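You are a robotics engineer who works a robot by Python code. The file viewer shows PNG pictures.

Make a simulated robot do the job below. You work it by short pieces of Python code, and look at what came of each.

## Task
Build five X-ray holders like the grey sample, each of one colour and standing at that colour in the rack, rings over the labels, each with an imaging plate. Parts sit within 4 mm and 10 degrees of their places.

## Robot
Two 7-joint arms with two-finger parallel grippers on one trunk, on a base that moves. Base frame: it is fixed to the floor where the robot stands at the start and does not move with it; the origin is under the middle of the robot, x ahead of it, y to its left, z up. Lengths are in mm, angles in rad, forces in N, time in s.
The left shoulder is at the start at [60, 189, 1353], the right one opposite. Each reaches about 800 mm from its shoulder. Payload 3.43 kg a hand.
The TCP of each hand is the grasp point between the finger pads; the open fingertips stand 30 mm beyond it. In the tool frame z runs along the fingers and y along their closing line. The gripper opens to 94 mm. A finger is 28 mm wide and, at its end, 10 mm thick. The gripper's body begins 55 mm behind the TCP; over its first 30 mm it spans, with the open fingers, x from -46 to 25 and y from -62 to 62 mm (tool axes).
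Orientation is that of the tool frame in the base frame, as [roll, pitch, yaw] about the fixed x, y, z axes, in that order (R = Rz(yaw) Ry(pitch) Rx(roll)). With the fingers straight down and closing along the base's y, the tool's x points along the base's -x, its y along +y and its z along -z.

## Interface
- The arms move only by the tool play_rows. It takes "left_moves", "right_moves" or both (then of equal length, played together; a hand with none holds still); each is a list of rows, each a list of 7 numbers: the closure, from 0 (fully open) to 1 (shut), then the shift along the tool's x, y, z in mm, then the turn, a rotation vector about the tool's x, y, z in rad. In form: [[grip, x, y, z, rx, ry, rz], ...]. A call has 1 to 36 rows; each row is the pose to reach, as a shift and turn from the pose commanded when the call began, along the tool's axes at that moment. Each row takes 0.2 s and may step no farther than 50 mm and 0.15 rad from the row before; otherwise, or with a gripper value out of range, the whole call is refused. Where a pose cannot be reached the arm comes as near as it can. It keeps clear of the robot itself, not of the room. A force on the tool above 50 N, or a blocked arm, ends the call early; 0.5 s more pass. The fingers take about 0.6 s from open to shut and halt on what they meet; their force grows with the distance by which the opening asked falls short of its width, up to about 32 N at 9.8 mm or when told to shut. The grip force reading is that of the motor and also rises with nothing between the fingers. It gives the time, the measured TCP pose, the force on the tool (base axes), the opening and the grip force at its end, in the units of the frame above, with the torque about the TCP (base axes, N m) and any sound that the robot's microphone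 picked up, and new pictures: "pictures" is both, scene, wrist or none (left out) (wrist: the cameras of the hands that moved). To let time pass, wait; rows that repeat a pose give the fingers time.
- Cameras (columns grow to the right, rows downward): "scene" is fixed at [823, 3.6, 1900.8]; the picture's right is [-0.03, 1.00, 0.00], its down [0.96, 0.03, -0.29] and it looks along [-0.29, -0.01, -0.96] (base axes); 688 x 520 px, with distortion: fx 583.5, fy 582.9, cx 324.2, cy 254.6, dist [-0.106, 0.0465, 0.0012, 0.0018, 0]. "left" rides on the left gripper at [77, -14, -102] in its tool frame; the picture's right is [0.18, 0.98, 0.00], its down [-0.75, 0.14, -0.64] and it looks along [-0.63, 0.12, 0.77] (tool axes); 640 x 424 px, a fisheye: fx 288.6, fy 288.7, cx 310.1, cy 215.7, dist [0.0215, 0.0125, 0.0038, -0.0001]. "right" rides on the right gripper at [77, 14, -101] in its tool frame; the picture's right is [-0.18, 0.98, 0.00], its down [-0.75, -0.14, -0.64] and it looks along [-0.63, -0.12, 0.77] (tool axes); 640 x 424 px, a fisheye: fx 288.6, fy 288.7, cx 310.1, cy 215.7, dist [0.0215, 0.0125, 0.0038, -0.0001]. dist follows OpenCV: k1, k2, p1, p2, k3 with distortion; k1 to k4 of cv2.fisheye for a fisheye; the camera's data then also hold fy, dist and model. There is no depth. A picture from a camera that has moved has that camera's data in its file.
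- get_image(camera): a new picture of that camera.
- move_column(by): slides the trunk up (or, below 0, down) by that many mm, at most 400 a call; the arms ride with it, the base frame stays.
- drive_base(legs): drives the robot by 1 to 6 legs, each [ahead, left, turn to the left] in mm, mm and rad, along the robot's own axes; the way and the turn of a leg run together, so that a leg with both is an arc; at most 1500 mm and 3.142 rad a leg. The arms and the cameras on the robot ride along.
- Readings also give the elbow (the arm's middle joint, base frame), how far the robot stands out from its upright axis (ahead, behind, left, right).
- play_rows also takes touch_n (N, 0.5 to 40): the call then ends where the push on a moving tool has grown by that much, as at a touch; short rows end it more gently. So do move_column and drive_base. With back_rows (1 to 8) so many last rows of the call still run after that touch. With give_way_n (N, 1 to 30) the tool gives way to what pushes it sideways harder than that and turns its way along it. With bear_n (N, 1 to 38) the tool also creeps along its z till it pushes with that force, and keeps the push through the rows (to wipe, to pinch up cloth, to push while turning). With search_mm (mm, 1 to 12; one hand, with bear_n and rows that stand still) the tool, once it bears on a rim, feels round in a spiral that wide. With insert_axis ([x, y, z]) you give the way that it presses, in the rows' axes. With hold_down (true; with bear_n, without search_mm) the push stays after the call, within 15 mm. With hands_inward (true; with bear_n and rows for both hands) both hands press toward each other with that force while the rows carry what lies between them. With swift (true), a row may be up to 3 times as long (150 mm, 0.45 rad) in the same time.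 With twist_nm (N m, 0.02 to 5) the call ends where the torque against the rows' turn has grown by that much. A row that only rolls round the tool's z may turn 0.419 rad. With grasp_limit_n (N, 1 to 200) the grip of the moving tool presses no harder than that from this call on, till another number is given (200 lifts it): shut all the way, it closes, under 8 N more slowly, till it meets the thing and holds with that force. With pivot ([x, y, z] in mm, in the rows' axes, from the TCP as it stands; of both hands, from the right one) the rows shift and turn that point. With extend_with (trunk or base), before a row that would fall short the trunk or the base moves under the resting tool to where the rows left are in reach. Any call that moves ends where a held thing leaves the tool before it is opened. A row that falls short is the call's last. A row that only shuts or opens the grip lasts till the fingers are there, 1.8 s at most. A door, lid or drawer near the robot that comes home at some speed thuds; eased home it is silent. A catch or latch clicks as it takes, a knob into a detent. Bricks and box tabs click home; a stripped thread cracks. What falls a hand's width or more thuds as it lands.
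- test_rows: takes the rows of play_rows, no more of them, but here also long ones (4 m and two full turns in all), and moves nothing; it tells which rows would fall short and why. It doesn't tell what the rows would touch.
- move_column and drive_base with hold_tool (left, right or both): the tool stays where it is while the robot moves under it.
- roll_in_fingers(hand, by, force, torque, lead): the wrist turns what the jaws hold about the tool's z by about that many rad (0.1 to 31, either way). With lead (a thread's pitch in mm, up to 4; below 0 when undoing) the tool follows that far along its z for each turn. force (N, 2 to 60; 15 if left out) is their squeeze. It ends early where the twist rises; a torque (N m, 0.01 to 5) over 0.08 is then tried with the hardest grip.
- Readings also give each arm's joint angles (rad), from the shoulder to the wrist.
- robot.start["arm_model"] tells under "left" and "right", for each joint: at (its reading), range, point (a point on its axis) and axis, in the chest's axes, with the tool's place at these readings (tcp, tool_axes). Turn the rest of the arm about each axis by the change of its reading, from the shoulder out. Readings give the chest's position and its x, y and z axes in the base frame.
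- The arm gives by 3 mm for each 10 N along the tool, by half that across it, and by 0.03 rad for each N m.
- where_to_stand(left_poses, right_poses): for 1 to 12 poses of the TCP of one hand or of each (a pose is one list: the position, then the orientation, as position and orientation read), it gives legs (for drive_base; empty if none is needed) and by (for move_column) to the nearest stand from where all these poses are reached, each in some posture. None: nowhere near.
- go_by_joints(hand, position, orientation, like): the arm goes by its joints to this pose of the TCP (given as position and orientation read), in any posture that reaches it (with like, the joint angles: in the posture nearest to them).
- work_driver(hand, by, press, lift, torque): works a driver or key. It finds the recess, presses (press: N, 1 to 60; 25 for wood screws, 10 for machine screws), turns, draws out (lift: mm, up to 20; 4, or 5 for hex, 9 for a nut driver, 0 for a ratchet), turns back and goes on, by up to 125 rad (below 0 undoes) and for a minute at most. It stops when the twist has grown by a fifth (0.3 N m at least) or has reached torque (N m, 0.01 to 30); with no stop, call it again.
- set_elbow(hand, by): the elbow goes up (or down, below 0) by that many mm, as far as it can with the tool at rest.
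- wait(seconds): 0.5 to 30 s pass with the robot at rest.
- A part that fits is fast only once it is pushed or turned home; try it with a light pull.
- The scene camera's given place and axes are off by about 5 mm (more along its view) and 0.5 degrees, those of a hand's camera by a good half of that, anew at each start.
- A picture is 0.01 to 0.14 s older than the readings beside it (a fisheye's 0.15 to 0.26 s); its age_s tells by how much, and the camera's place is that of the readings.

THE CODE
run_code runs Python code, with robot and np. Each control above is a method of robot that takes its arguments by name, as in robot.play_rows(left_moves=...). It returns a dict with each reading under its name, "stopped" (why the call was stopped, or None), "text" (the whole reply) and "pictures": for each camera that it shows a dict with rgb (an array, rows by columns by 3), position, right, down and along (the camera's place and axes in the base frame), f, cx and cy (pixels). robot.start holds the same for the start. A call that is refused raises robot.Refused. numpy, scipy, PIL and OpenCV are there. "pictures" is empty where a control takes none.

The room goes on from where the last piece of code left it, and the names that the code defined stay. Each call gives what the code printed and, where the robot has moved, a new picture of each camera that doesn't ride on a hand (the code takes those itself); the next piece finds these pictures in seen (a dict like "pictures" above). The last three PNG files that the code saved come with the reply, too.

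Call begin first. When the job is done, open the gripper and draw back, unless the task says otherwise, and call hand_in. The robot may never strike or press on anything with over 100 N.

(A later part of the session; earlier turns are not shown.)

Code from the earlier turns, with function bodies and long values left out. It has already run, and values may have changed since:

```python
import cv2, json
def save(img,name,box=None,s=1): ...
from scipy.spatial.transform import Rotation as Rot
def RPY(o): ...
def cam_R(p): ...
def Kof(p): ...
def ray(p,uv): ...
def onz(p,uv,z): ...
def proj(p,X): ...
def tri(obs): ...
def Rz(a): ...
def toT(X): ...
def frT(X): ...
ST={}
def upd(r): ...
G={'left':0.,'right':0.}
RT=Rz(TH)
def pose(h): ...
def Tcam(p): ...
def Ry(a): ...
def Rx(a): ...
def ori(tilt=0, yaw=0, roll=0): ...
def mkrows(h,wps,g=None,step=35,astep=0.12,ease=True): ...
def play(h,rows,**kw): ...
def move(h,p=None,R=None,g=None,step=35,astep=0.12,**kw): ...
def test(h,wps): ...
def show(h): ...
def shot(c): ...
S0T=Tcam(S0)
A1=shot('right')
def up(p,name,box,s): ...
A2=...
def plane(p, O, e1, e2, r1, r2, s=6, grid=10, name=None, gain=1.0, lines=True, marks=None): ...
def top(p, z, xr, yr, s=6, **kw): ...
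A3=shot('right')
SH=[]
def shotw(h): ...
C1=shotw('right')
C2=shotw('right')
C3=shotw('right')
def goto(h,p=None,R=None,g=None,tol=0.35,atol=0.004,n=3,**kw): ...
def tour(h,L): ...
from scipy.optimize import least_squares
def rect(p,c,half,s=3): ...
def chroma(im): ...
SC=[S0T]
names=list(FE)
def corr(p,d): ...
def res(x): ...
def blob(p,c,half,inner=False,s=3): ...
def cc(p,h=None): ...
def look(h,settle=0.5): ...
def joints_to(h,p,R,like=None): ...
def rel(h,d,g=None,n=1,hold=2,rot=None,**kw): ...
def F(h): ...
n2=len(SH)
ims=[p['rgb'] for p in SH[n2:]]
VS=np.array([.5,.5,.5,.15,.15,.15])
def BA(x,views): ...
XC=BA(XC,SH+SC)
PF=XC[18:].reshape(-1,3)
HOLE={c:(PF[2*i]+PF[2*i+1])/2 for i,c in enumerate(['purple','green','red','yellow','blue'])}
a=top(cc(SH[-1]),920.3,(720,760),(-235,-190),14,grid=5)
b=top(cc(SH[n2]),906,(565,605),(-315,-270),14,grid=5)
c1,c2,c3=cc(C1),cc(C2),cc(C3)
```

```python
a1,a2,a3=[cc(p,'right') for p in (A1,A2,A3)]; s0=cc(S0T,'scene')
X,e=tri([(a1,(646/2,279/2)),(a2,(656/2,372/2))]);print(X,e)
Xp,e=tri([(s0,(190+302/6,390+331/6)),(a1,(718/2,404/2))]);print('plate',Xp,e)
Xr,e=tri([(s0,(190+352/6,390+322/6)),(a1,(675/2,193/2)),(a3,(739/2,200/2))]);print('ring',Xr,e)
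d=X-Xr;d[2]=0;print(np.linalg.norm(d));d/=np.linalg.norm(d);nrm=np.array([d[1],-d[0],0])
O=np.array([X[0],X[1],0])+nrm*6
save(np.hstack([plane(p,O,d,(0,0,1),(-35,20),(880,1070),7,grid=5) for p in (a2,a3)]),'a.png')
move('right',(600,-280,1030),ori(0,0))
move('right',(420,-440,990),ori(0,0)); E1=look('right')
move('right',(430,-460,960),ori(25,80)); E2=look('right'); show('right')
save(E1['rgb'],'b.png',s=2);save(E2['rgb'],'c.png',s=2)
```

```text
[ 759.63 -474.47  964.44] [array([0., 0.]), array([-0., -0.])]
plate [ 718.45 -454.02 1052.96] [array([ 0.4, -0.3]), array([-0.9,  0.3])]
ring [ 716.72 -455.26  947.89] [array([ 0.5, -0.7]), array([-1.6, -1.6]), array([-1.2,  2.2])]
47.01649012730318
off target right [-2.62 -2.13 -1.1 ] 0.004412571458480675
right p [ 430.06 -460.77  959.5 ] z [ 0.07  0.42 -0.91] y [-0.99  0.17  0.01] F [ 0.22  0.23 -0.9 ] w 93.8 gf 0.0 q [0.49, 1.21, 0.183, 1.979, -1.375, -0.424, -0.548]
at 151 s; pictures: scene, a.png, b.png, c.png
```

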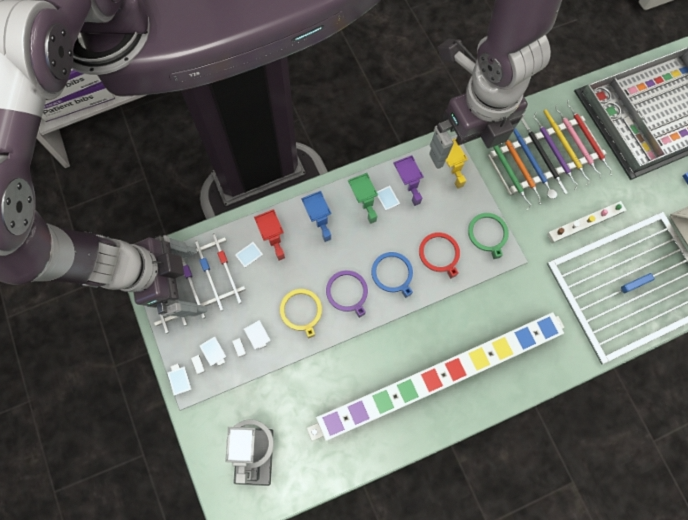

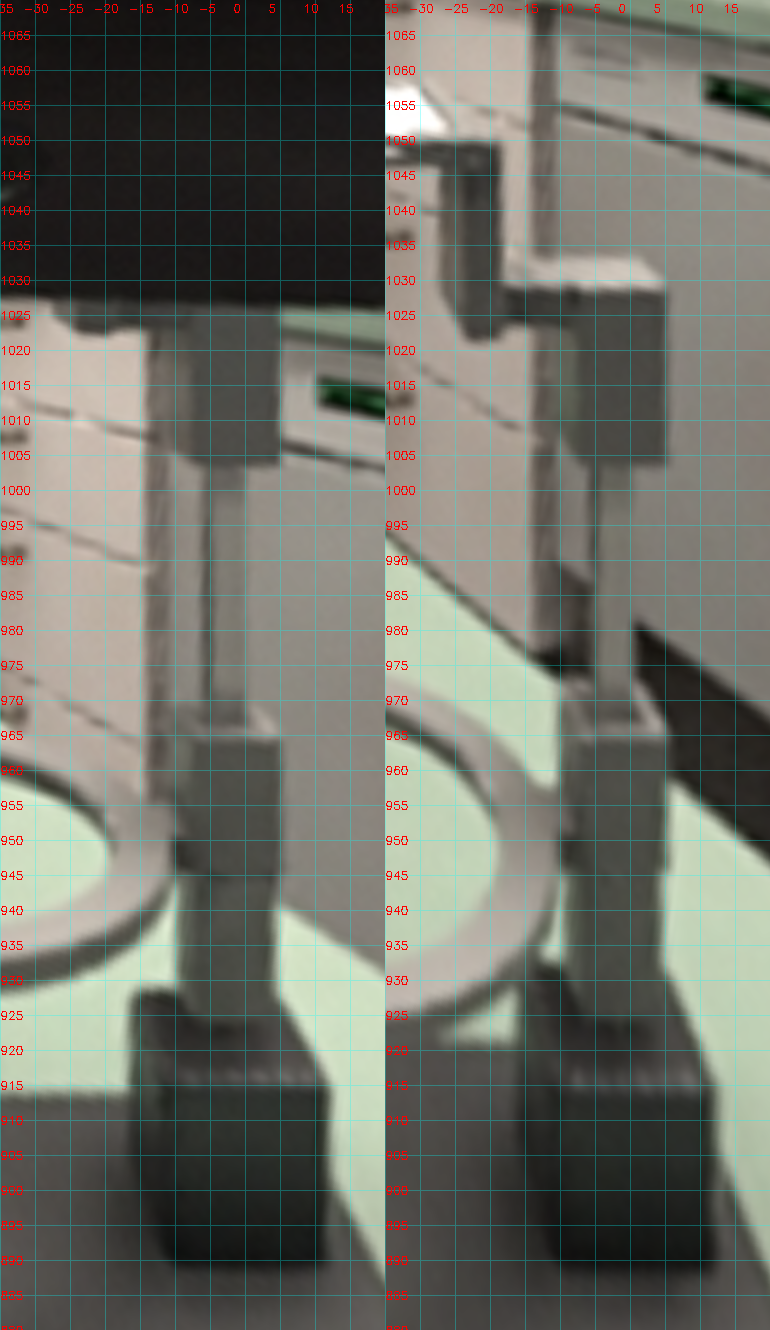

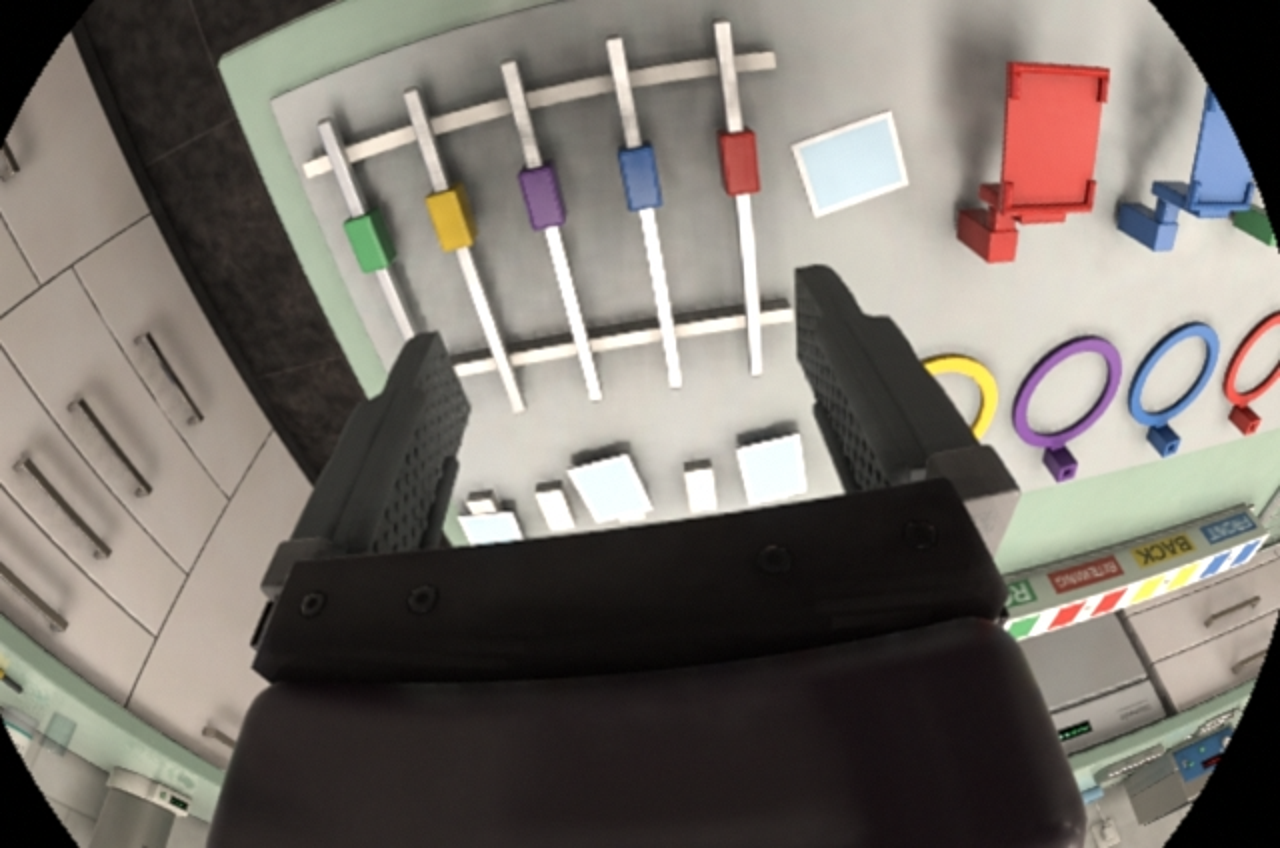

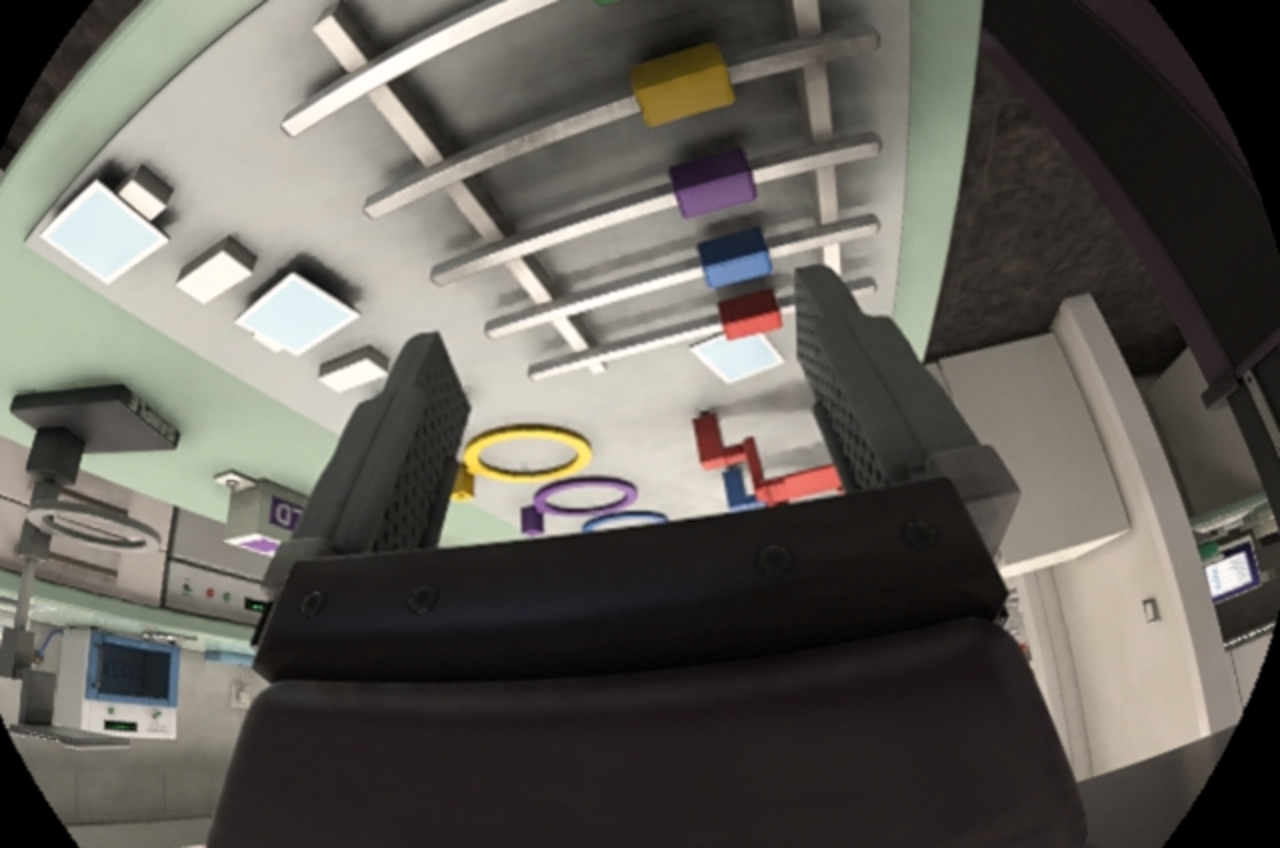

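```python
save(np.hstack([top(p,900,(340,500),(-510,-410),7,grid=5) for p in (E1,E2)]),'a.png')
for t in (-45,-35,-25):
    print(t,test('right',[((430,-460,1000),ori(0)),((415,-458,912),ori(t))]))
for t in (45,55,65):
  for y in (-300,-125,50):
    print(t,y,test('right',[((430,-460,1000),ori(0)),((600,y,1050),ori(t)),((720,y,960),ori(t))]))
```

```text
-45 every row is in reach
-35 every row is in reach
-25 every row is in reach
45 -300 every row is in reach
45 -125 every row is in reach
45 50 right hand would fall short: row 2, 3 (row 2: the arm would meet the other arm; short by 140.0 mm and 0.227 rad; no clear posture reaches the last pose from here; it does with the base 0.0 mm ahead and 100.0 to the left and the trunk moved by -300.0; with extend_with the robot looks for a place from which the rows are in reach)
55 -300 every row is in reach
55 -125 every row is in reach
55 50 right hand would fall short: row 2, 3 (row 2: the arm would meet the other arm; short by 140.0 mm and 0.262 rad; no clear posture reaches the last pose from here; it does with the base 0.0 mm ahead and 100.0 to the left and the trunk moved by -150.0; with extend_with the robot looks for a place from which the rows are in reach)
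65 -300 every row is in reach
65 -125 every row is in reach
65 50 right hand would fall short: row 2, 3 (row 2: the arm would meet the other arm; short by 139.0 mm and 0.314 rad; no clear posture reaches the last pose from here; it does with the base 0.0 mm ahead and 100.0 to the left and the trunk moved by -150.0; with extend_with the robot looks for a place from which the rows are in reach)
at 151 s; pictures: scene, a.png
```

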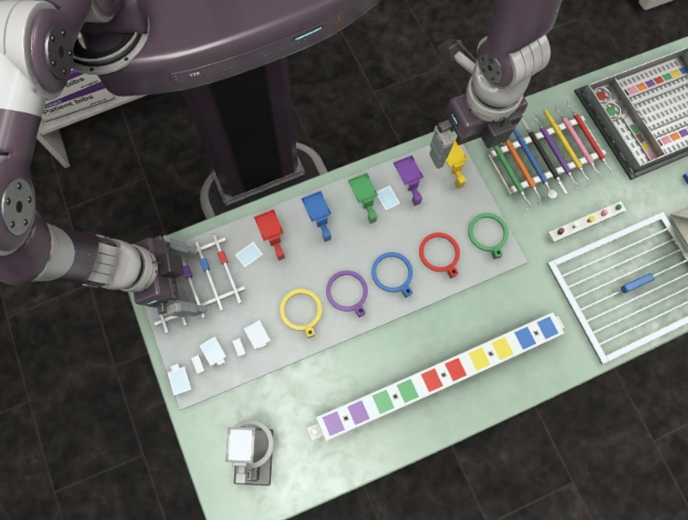

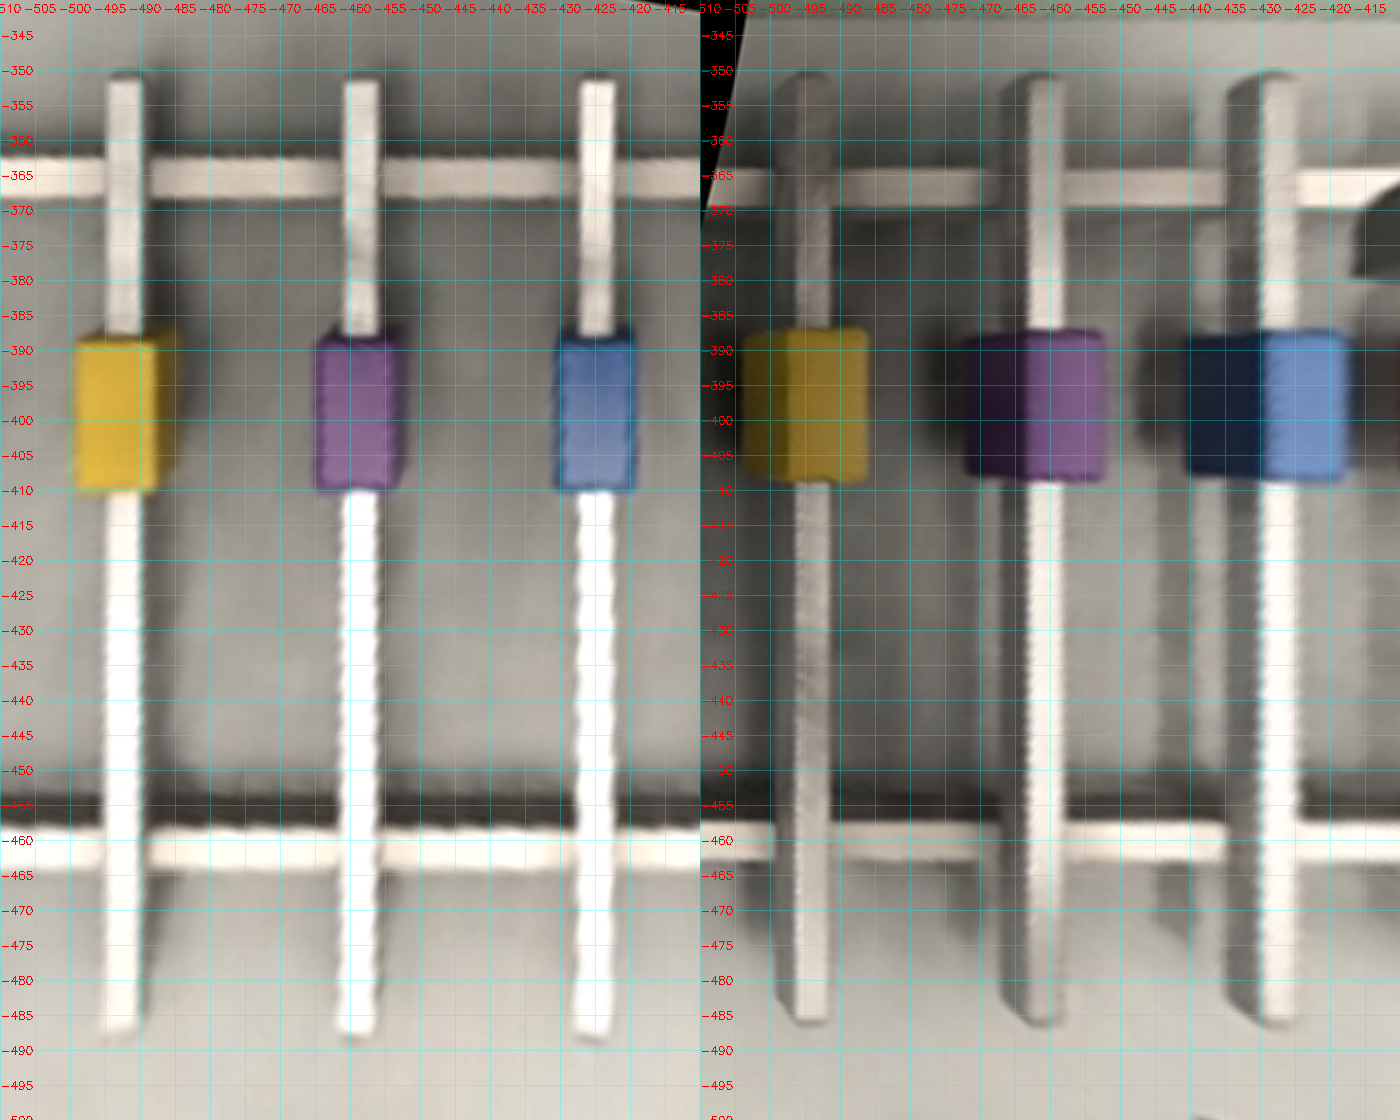

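```python
RODY={'green':-526.5,'yellow':-492.5,'purple':-458.6,'blue':-424.8,'red':-390.8}
def gw(w): return float(np.clip(1-w/94.,0,1))
T0=-40
move('right',(430,-460,1010),ori(5,10))
move('right',(416,-458.6,990),ori(T0),g=gw(22))
goto('right',(415.6,RODY['purple'],945),ori(T0)); show('right')
P1=look('right'); save(P1['rgb'],'a.png',s=2)
top(P1,898,(340,470),(-500,-420),7,grid=5,name='b.png');
```

```text
right p [ 416.8 -459.   943.2] z [-0.65 -0.   -0.76] y [-0.  1. -0.] F [-0.03  0.89  0.2 ] w 22.3 gf 0.1 q [0.124, 1.443, 0.031, 1.546, -0.099, 0.82, -0.017]
at 161 s; pictures: scene, a.png, b.png
```

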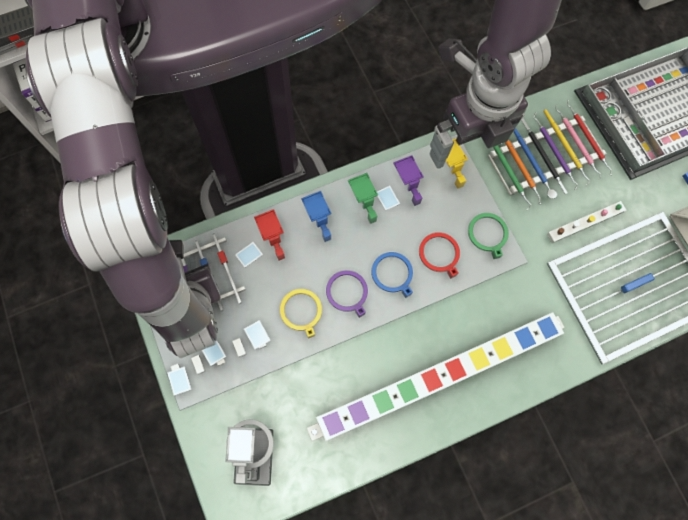

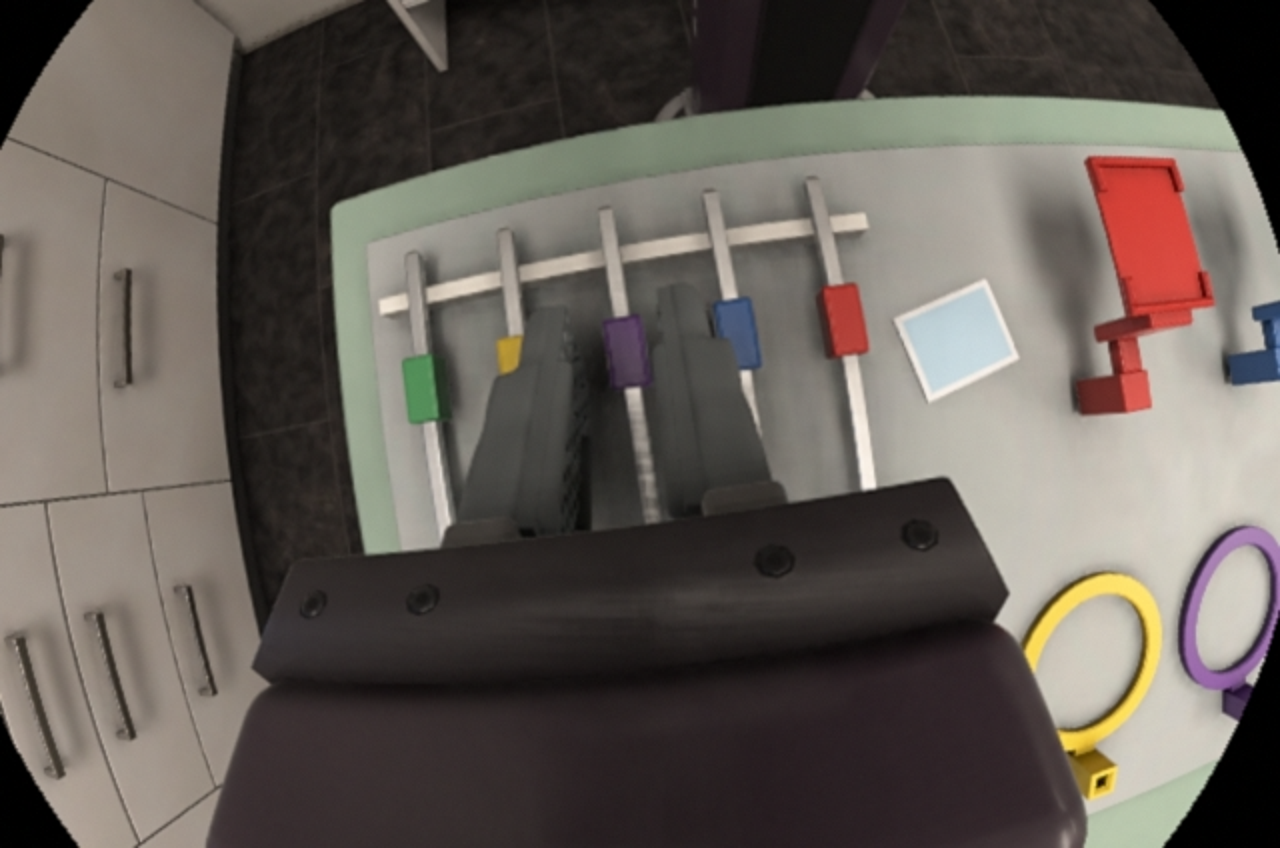

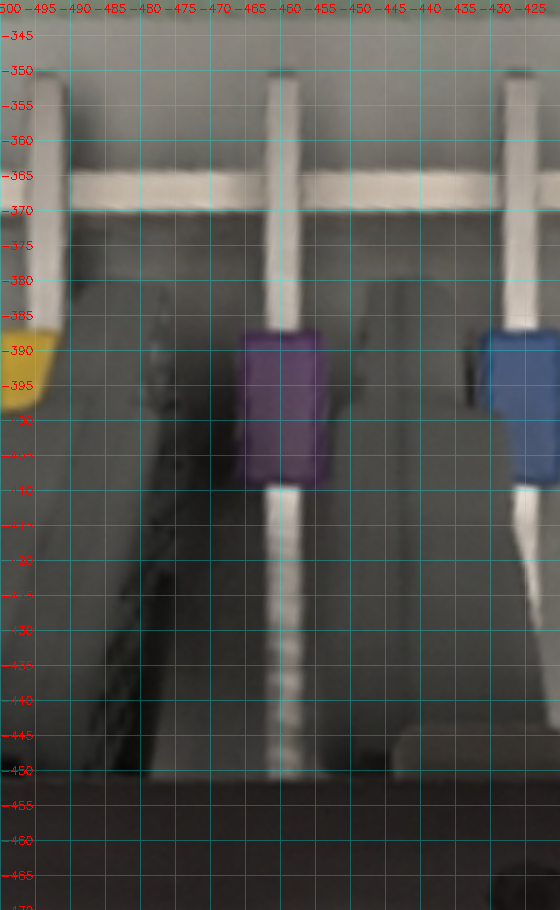

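```python
Pref=look('right')
def vis(p):
    q=dict(p)
    for k in('position','right','down','along'): q[k]=Pref[k]
    b=blob(q,np.array([398.5,-391.,901]),20); 
    return None if b is None else -b[0][:2]
v0=vis(Pref);p0,R0_=pose('right');cum=np.zeros(3)
for d in [(0,.5,0)]*5+[(0,-.5,0)]*5+[(.5,0,0)]*5+[(-.5,0,0)]*5+[(0,0,.5)]*4+[(0,0,-.5)]*4:
    rel('right',d,hold=3);cum+=d
    p=cc(shot('right'),'right');q,Q=pose('right');v=vis(p)
    print(cum,q-p0,Rot.from_matrix(Q@R0_.T).as_rotvec()*1000,None if v is None else v-v0)
```

```text
[0.  0.5 0. ] [0.08 0.41 0.2 ] [0. 0. 0.] None
[0. 1. 0.] [0.08 0.41 0.2 ] [0. 0. 0.] None
[0.  1.5 0. ] [0.82 0.83 1.2 ] [0. 0. 0.] None
[0. 2. 0.] [0.82 0.83 1.2 ] [0. 0. 0.] None
[0.  2.5 0. ] [0.9  1.24 1.5 ] [0. 0. 0.] None
[0. 2. 0.] [0.56 0.74 1.7 ] [0. 0. 0.] None
[0.  1.5 0. ] [-1.51 -0.19  0.9 ] [0. 0. 0.] None
[0. 1. 0.] [-1.61 -0.15  0.9 ] [0. 0. 0.] None
[0.  0.5 0. ] [-1.51 -0.19  0.9 ] [0. 0. 0.] None
[0. 0. 0.] [-0.65 -0.69  1.  ] [0. 0. 0.] None
[0.5 0.  0. ] [ 0.16 -0.62  1.7 ] [0. 0. 0.] None
[1. 0. 0.] [ 0.16 -0.62  1.7 ] [0. 0. 0.] None
[1.5 0.  0. ] [ 1.85 -0.52  1.  ] [ 0.  2. -0.] None
[2. 0. 0.] [ 1.62 -0.3   1.4 ] [0. 0. 0.] None
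[2.5 0.  0. ] [ 1.62 -0.3   1.4 ] [0. 0. 0.] None
[2. 0. 0.] [ 1.62 -0.3   1.4 ] [0. 0. 0.] None
[1.5 0.  0. ] [ 1.62 -0.3   1.4 ] [0. 0. 0.] None
[1. 0. 0.] [ 0.08 -1.03  0.7 ] [0. 0. 0.] None
[0.5 0.  0. ] [-1.05 -1.83  0.1 ] [0. 0. 0.] None
[0. 0. 0.] [-1.05 -1.83  0.  ] [0. 0. 0.] None
[0.  0.  0.5] [-0.59 -1.05  0.2 ] [0. 0. 0.] None
[0. 0. 1.] [-1.05 -0.62  0.8 ] [0. 0. 0.] None
[0.  0.  1.5] [-0.98 -0.21  1.1 ] [0. 0. 0.] None
[0. 0. 2.] [-0.71 -0.11  1.9 ] [ 0.  2. -0.] None
[0.  0.  1.5] [-0.71 -0.11  1.9 ] [0. 0. 0.] None
[0. 0. 1.] [ 0.84 -1.04  0.8 ] [0. 0. 0.] None
[0.  0.  0.5] [-0.6  -0.83  0.9 ] [0. 0. 0.] None
[0. 0. 0.] [-0.6  -0.83  0.9 ] [0. 0. 0.] None
at 187 s; pictures: scene
```

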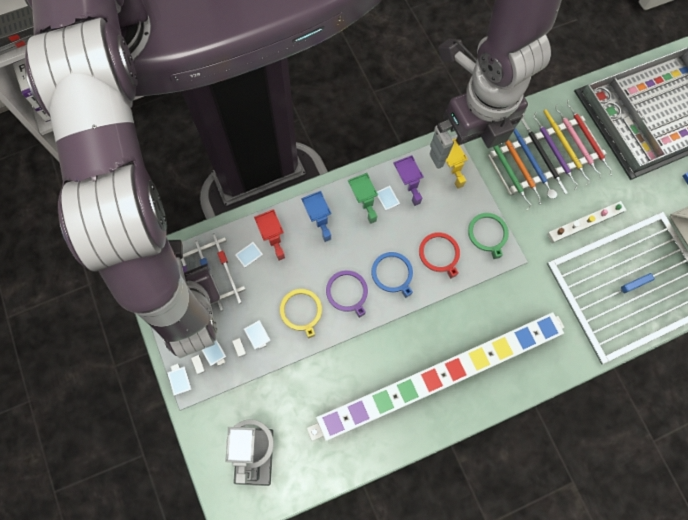

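```python
Pref=look('right')
def patch(p):
    q=dict(p)
    for k in('position','right','down','along'): q[k]=Pref[k]
    return rect(q,np.array([385,-385.,897]),30,4).mean(2).astype(np.float32)
ref=patch(Pref)
def vis(p):
    W=np.eye(2,3,dtype=np.float32);_,W=cv2.findTransformECC(ref,patch(p),W,cv2.MOTION_TRANSLATION,(3,50,1e-5),None,5);return -W[:,2]/4
p0,R0_=pose('right');cum=np.zeros(3)
for d in [(0,.5,0)]*5+[(0,-.5,0)]*5+[(.5,0,0)]*5+[(-.5,0,0)]*5:
    rel('right',d,hold=3);cum+=d
    p=cc(shot('right'),'right');q,Q=pose('right');v=vis(p)
    print(cum,q-p0,v,ST['right_joint angles'])
```

```text
[0.  0.5 0. ] [ 1.41 -0.53 -0.7 ] [0.29 0.17] [0.124, 1.442, 0.035, 1.546, -0.099, 0.819, -0.017]
[0. 1. 0.] [ 1.48 -0.13 -0.4 ] [0.28 0.68] [0.124, 1.442, 0.035, 1.546, -0.099, 0.819, -0.017]
[0.  1.5 0. ] [1.18 0.89 0.  ] [0.33 1.62] [0.12, 1.44, 0.037, 1.548, -0.098, 0.819, -0.016]
[0. 2. 0.] [0.54 1.18 0.3 ] [0.62 1.99] [0.119, 1.442, 0.037, 1.546, -0.096, 0.819, -0.016]
[0.  2.5 0. ] [0.57 1.5  0.6 ] [0.6  2.87] [0.117, 1.44, 0.037, 1.546, -0.094, 0.819, -0.016]
[0. 2. 0.] [ 0.37  1.04 -0.6 ] [0.2  2.32] [0.119, 1.438, 0.037, 1.548, -0.096, 0.819, -0.016]
[0.  1.5 0. ] [ 0.27  1.08 -0.6 ] [0.2  2.34] [0.119, 1.438, 0.037, 1.548, -0.096, 0.819, -0.016]
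[0. 1. 0.] [1.15 1.56 0.1 ] [0.11 1.56] [0.12, 1.442, 0.037, 1.546, -0.096, 0.817, -0.016]
[0.  0.5 0. ] [0.85 1.15 0.4 ] [-0.23  1.16] [0.122, 1.44, 0.037, 1.548, -0.098, 0.817, -0.016]
[0. 0. 0.] [ 0.84  0.16 -0.5 ] [0.35 0.34] [0.124, 1.44, 0.037, 1.546, -0.099, 0.819, -0.017]
[0.5 0.  0. ] [ 0.84  0.16 -0.5 ] [0.31 0.4 ] [0.124, 1.44, 0.037, 1.546, -0.099, 0.819, -0.017]
[1. 0. 0.] [ 1.21 -1.21 -1.2 ] [1.45 0.19] [0.124, 1.443, 0.035, 1.541, -0.099, 0.822, -0.017]
[1.5 0.  0. ] [2.09 0.25 0.4 ] [2.35 0.29] [0.124, 1.443, 0.033, 1.538, -0.098, 0.826, -0.017]
[2. 0. 0.] [2.19 0.21 0.4 ] [2.38 0.29] [0.124, 1.443, 0.033, 1.538, -0.098, 0.826, -0.017]
[2.5 0.  0. ] [2.19 0.21 0.4 ] [2.4  0.29] [0.124, 1.443, 0.033, 1.538, -0.098, 0.826, -0.017]
[2. 0. 0.] [2.19 0.21 0.4 ] [2.38 0.29] [0.124, 1.443, 0.033, 1.538, -0.098, 0.826, -0.017]
[1.5 0.  0. ] [2.19 0.21 0.4 ] [2.38 0.29] [0.124, 1.443, 0.033, 1.538, -0.098, 0.826, -0.017]
[1. 0. 0.] [ 0.95  0.88 -1.7 ] [1.42 0.29] [0.122, 1.445, 0.035, 1.539, -0.098, 0.824, -0.017]
[0.5 0.  0. ] [ 0.25 -0.66 -0.7 ] [1.24 0.01] [0.124, 1.443, 0.037, 1.541, -0.099, 0.822, -0.017]
[0. 0. 0.] [-0.56 -0.51  0.9 ] [ 0.02 -0.04] [0.126, 1.44, 0.038, 1.546, -0.101, 0.817, -0.017]
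at 205 s; pictures: scene
```

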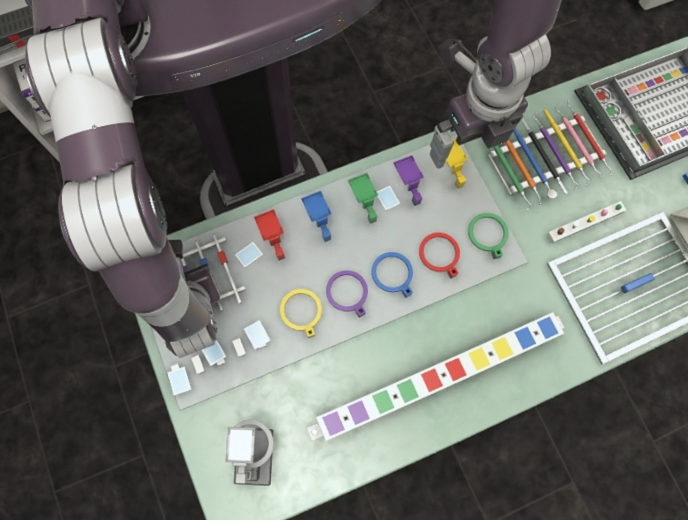

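```python
def meas(h): return toT(ST[h+'_position']), RT.T@RPY(ST[h+'_orientation'])
CMD={};NC={};RES=[]
def resync(h):
    CMD[h]=meas(h);NC[h]=1
for h in G: resync(h)
def pose(h): return CMD[h][0].copy(),CMD[h][1].copy()
def play(h,rows,filt=True,**kw):
    p0,R0=pose(h); m0=meas(h)[0]
    r=upd(robot.play_rows(**{h+'_moves':rows},**kw)); G[h]=rows[-1][0]
    special=any(k in kw for k in('give_way_n','bear_n','extend_with','pivot'))
    if r['stopped'] or special:
        if r['stopped']: print('STOPPED',r['stopped'][:110])
        resync(h)
    else:
        p=p0+R0@np.array(rows[-1][1:4]);R=R0@Rot.from_rotvec(rows[-1][4:7]).as_matrix()
        m,M=meas(h); e=m-p; ea=Rot.from_matrix(M@R.T).as_rotvec()
        if filt and np.linalg.norm(F(h))<2.5:
            RES.append(np.r_[e,ea*1000])
            if np.linalg.norm(e)>4.5 or np.linalg.norm(ea)>0.03: print('big residual',e,ea); NC[h]=0
            if np.linalg.norm(m-m0)>0.3 or NC[h]==0:
                NC[h]+=1; k=max(1/NC[h],0.3 if np.linalg.norm(p-p0)>60 else 0.15)
                p=p+k*e;R=Rot.from_rotvec(k*ea).as_matrix()@R
        CMD[h]=(p,R)
    for l in r['text'].split('\n'):
        if any(w in l for w in('sound','heard','short','click','thud','left the','slip')): print('>>',l)
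    return r
def goto(h,p=None,R=None,g=None,**kw):
    p0,R0=pose(h); p=p0 if p is None else np.asarray(p,float); R=R0 if R is None else R
    r=move(h,p,R,g,**kw)
    if not r['stopped']:
        rows=mkrows(h,[(p,R)]); r=play(h,rows+rows[-1:]*2)
    return r
_jt=joints_to
def joints_to(h,p,R,like=None):
    r=_jt(h,p,R,like); resync(h); return r
def look(h,settle=0.5,blend=0.7):
    if settle: upd(robot.wait(seconds=settle))
    if h=='scene': return cc(shot('scene'),'scene')
    p=shot(h); m,M=meas(h); p['hand']=h; c,C=pose(h)
    if np.linalg.norm(c-m)>3: blend=0
    t=m+blend*(c-m); Tm=Rot.from_rotvec(blend*Rot.from_matrix(C@M.T).as_rotvec()).as_matrix()
    p['position']=t+Tm@(p['position']-m)
    for k in('right','down','along'): p[k]=Tm@p[k]
    p['tcp'],p['R']=t,Tm@M
    return cc(p)
def grip(h,g,n=4,**kw):
    return play(h,[[float(g),0,0,0,0,0,0]]*n,**kw)
def show(h):
    p,R=pose(h); m,M=meas(h); print(h,'cmd',p,'meas',m,'dA',Rot.from_matrix(M@R.T).as_rotvec()*1000,'F',F(h),'w',ST[h+'_gripper_width'],'gf',ST[h+'_gripper_force'],'q',np.array(ST[h+'_joint angles']))
y=-459.2
for z in (940,935,930,925): goto('right',(415.6,y,z),ori(T0)); show('right')
goto('right',(415.6,y,918.3),ori(T0),step=3); show('right')
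if abs(F('right')[2])<3:
    P2=look('right')
    grip('right',1,5); show('right'); GP=pose('right')
    P3=look('right')
    save(np.hstack([P2['rgb'][60:300,200:430],P3['rgb'][60:300,200:430]]),'a.png',s=3)
```

```text
right cmd [ 415.34 -459.05  939.67] meas [ 414.82 -458.76  939.  ] dA [ 2.35 -2.75  0.19] F [ 0.05 -0.13 -0.7 ] w 22.3 gf 0.0 q [ 0.12  1.45  0.04  1.54 -0.1   0.8  -0.02]
right cmd [ 415.6 -459.2  935. ] meas [ 416.52 -459.86  934.9 ] dA [ 3.53 -4.13  0.29] F [ 0.42  0.69 -0.4 ] w 22.3 gf 0.0 q [ 0.13  1.46  0.04  1.52 -0.1   0.8  -0.02]
right cmd [ 415.6 -459.2  930. ] meas [ 415.77 -459.08  929.8 ] dA [ 1.22  1.87 -0.79] F [-0.34  0.7   0.2 ] w 22.3 gf 0.1 q [ 0.12  1.48  0.04  1.5  -0.1   0.81 -0.02]
right cmd [ 415.6 -459.2  925. ] meas [ 415.61 -459.45  924.7 ] dA [0.45 1.87 0.85] F [0.04 0.09 0.2 ] w 22.3 gf 0.0 q [ 0.12  1.5   0.04  1.49 -0.1   0.81 -0.02]
right cmd [ 415.6 -459.2  918.3] meas [ 414.21 -459.14  918.1 ] dA [ 1.22  1.87 -0.79] F [-0.33  0.48  0.  ] w 22.3 gf 0.0 q [ 0.12  1.52  0.04  1.46 -0.1   0.82 -0.02]
right cmd [ 415.64 -459.26  918.31] meas [ 415.88 -459.57  918.4 ] dA [ 1.03  3.29 -0.67] F [-0.61 -0.6   0.2 ] w 11.1 gf 32.2 q [ 0.12  1.52  0.04  1.46 -0.1   0.82 -0.02]
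at 214 s; pictures: scene, a.png
```

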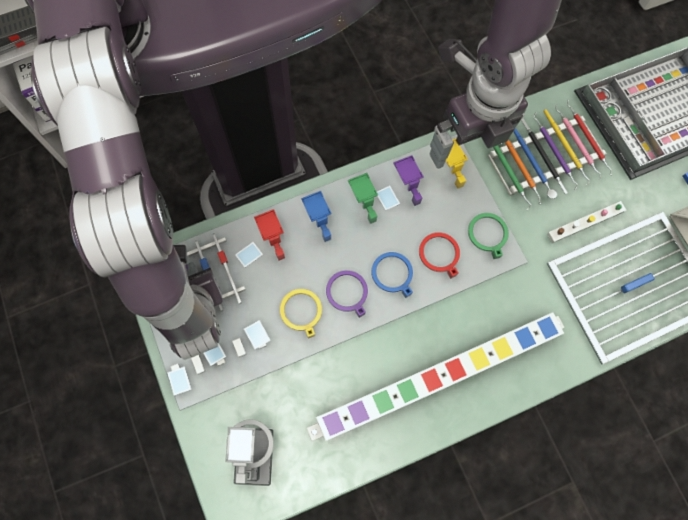

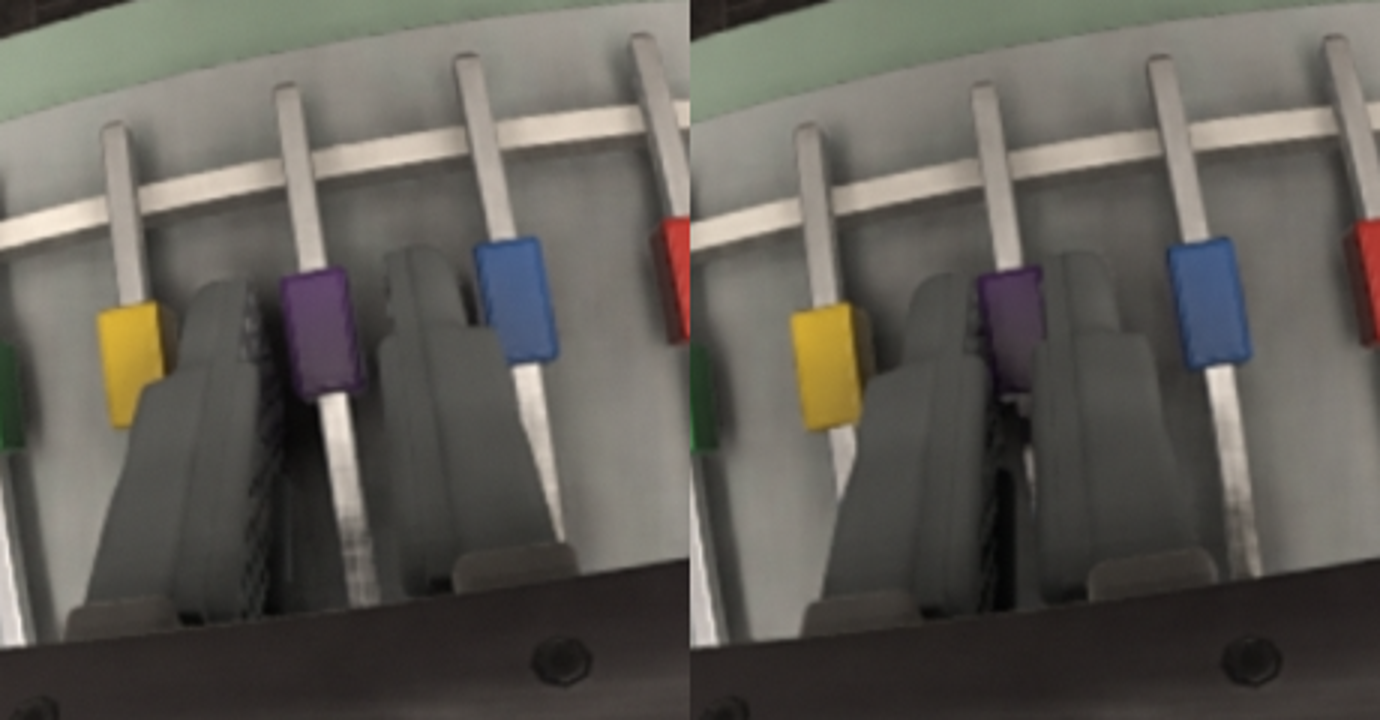

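```python
def rodtip(P,y0,z=897.7):
    im=plane(P,(0,0,z),(1,0,0),(0,-1,0),(340,386),(-y0-8,-y0+8),6,grid=0).astype(float).mean(2)  # col X, row Y
    return im
a=top(P3,897.7,(340,400),(-475,-445),12,grid=5)
def intool(P,X): return P['R'].T@(np.asarray(X,float)-P['tcp'])
TIP=intool(P3,(350.5,-459.0,895.2)); print(TIP,P3['tcp'])
save(a,'a.png')
move('right',(420,y,990),ori(T0),step=15)
P4=look('right')
move('right',(520,-380,1040),ori(0))
move('right',(640,-300,1020),ori(T0+90))
def rodpose(c,z,dx=0,dy=0):
    R=ori(T0+90); return np.array([HOLE[c][0]+dx,HOLE[c][1]+dy,z])-R@TIP,R
goto('right',*rodpose('purple',940)); show('right')
P5=look('right'); save(P5['rgb'],'b.png',s=2)
save(np.hstack([P3['rgb'][60:300,200:430],P4['rgb'][60:300,200:430],P5['rgb'][60:300,200:430]]),'c.png',s=2.5)
print(np.array(RES[-12:]))
```

```text
[34.97  0.3  59.68] [ 415.69 -459.34  918.34]
right cmd [ 715.82 -301.2  1004.96] meas [ 715.23 -301.64 1003.9 ] dA [-2.52  3.96  0.62] F [0.8 0.3 0.3] w 11.1 gf 32.1 q [-0.27  0.88  1.3   0.38 -2.44  0.34  2.66]
[[-0.   -0.02 -0.1   3.53 -4.13  0.29]
 [ 0.17  0.12 -0.2   1.22  1.87 -0.79]
 [ 0.23 -0.24 -0.4   1.98  3.87  0.56]
 [ 0.01 -0.25 -0.3   0.45  1.87  0.85]
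 [-1.39  0.06 -0.3   1.22  3.87  0.21]
 [-1.39  0.06 -0.2   1.22  1.87 -0.79]
 [ 0.28 -0.37  0.1   1.22  3.87 -0.79]
 [-0.26 -0.82  1.6   1.22  3.87 -0.79]
 [ 0.07 -0.18 -0.4  -0.59 -5.   -0.77]
 [ 1.27  0.36 -0.4  -2.32  2.66 -0.51]
 [ 0.96 -0.51 -0.95 -2.97  4.66  0.72]
 [-0.7  -0.52 -1.25 -2.97  4.66  0.72]]
at 225 s; pictures: scene, a.png, b.png, c.png
```

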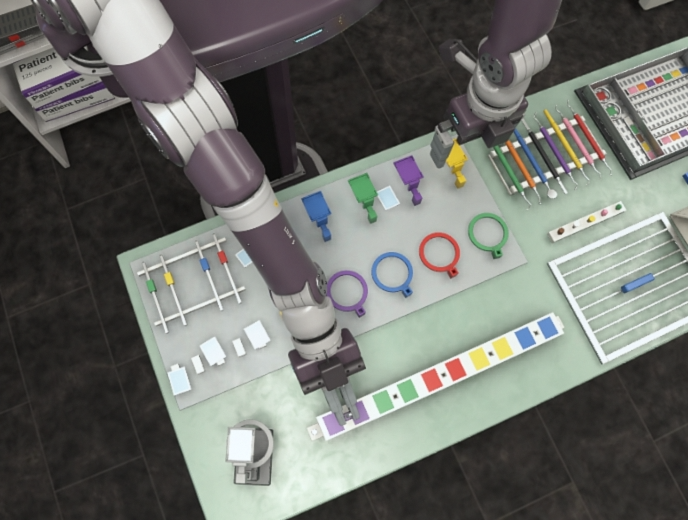

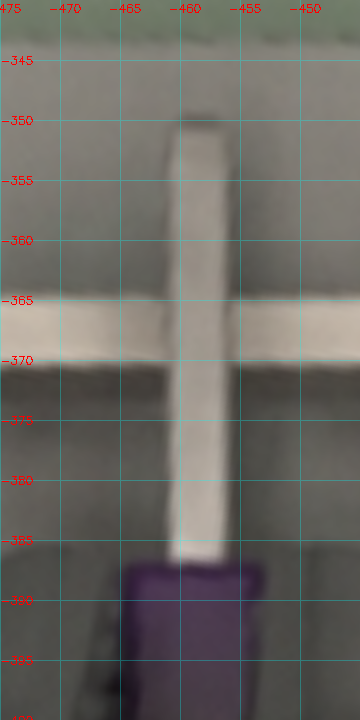

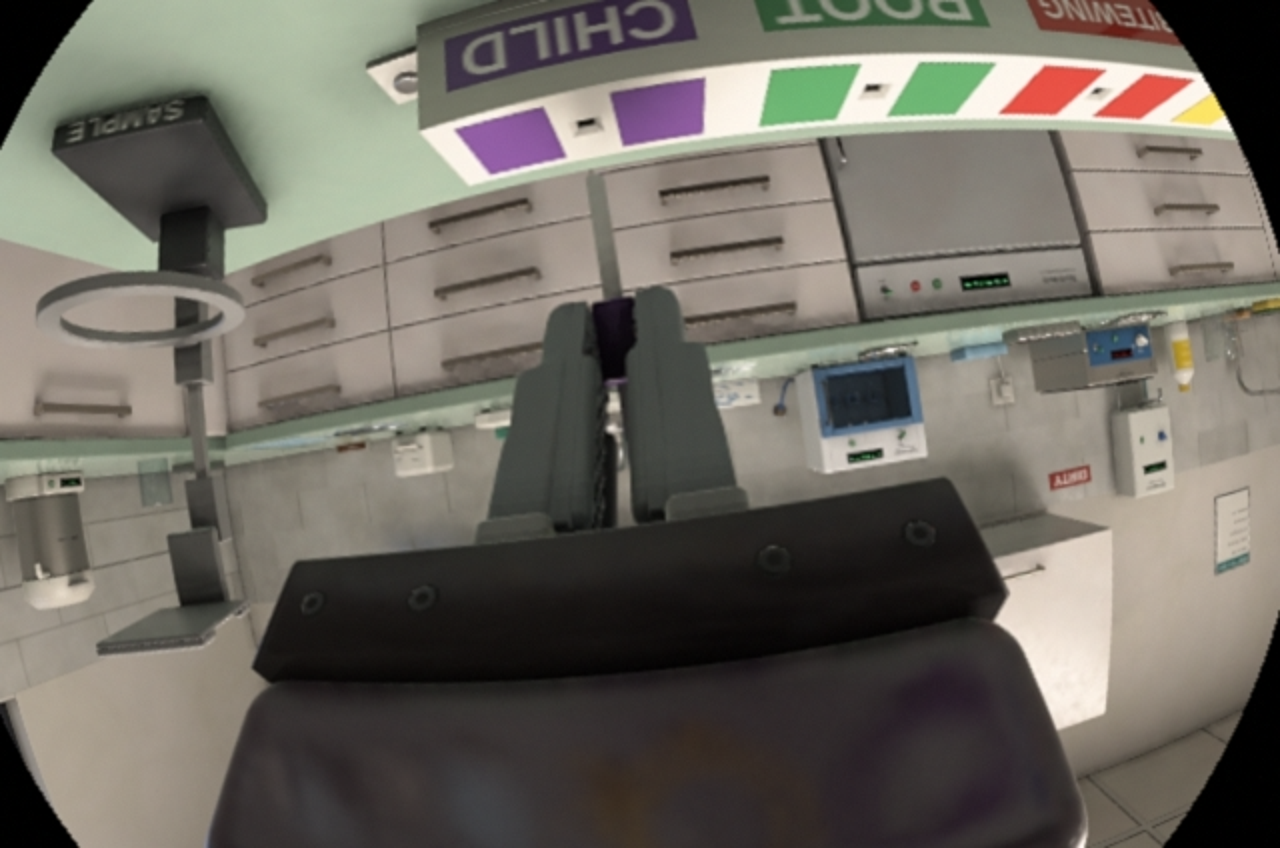

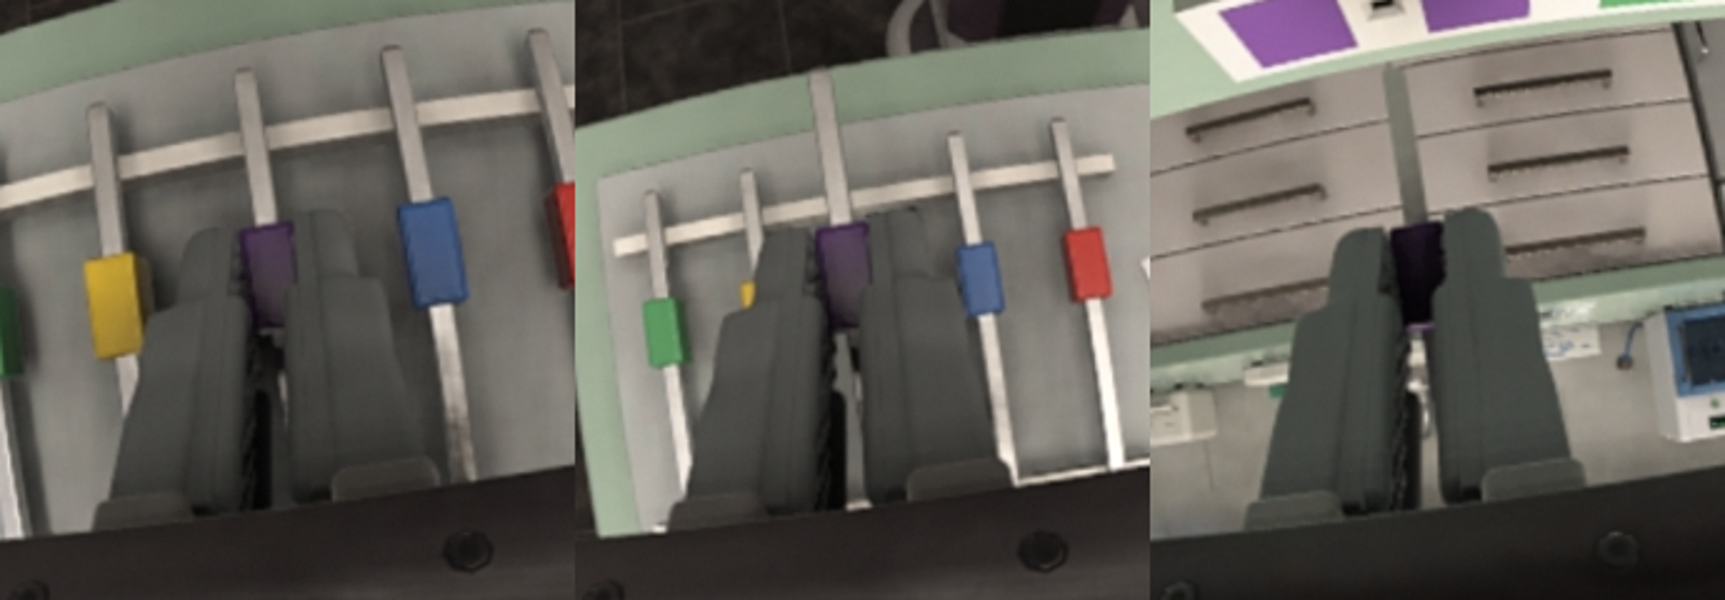

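```python
for p,R in [((700,-150,990),ori(40,-65)),((690,-150,990),ori(40,-55)),((680,-150,990),ori(40,-50))]:
    t=test('left',[((600,-50,1080),ori(20,-30)),(p,R)]);print(p,t)
    if t.startswith('every'):
        move('left',(600,-50,1080),ori(20,-30)); goto('left',p,R); break
show('left')
goto('right',*rodpose('purple',926)); show('right')
Q1=look('left');Q2=look('right')
save(Q1['rgb'],'a.png',s=2)
H=HOLE['purple']
a=plane(Q1,(0,H[1],0),(1,0,0),(0,0,1),(715,765),(905,1075),6,grid=5)
b=plane(Q2,(H[0],0,0),(0,1,0),(0,0,1),(H[1]-25,H[1]+25),(905,1075),6,grid=5)
save(np.hstack([a,b]),'b.png')
```

```text
(700, -150, 990) every row is in reach
left cmd [ 700.03 -149.91  989.95] meas [ 700.1  -149.63  989.8 ] dA [-2.92 -2.37 -0.34] F [-0.3  -0.41 -0.7 ] w 94.0 gf 0.0 q [ 0.01  1.19  0.34  1.04  1.26  0.67 -2.23]
right cmd [ 715.92 -301.12  991.15] meas [ 716.62 -300.52  991.1 ] dA [ 1.02 -2.34 -0.54] F [ 0.33 -0.48 -1.1 ] w 11.1 gf 32.0 q [-0.27  0.78  1.35  0.42 -2.43  0.34  2.65]
at 232 s; pictures: scene, a.png, b.png
```

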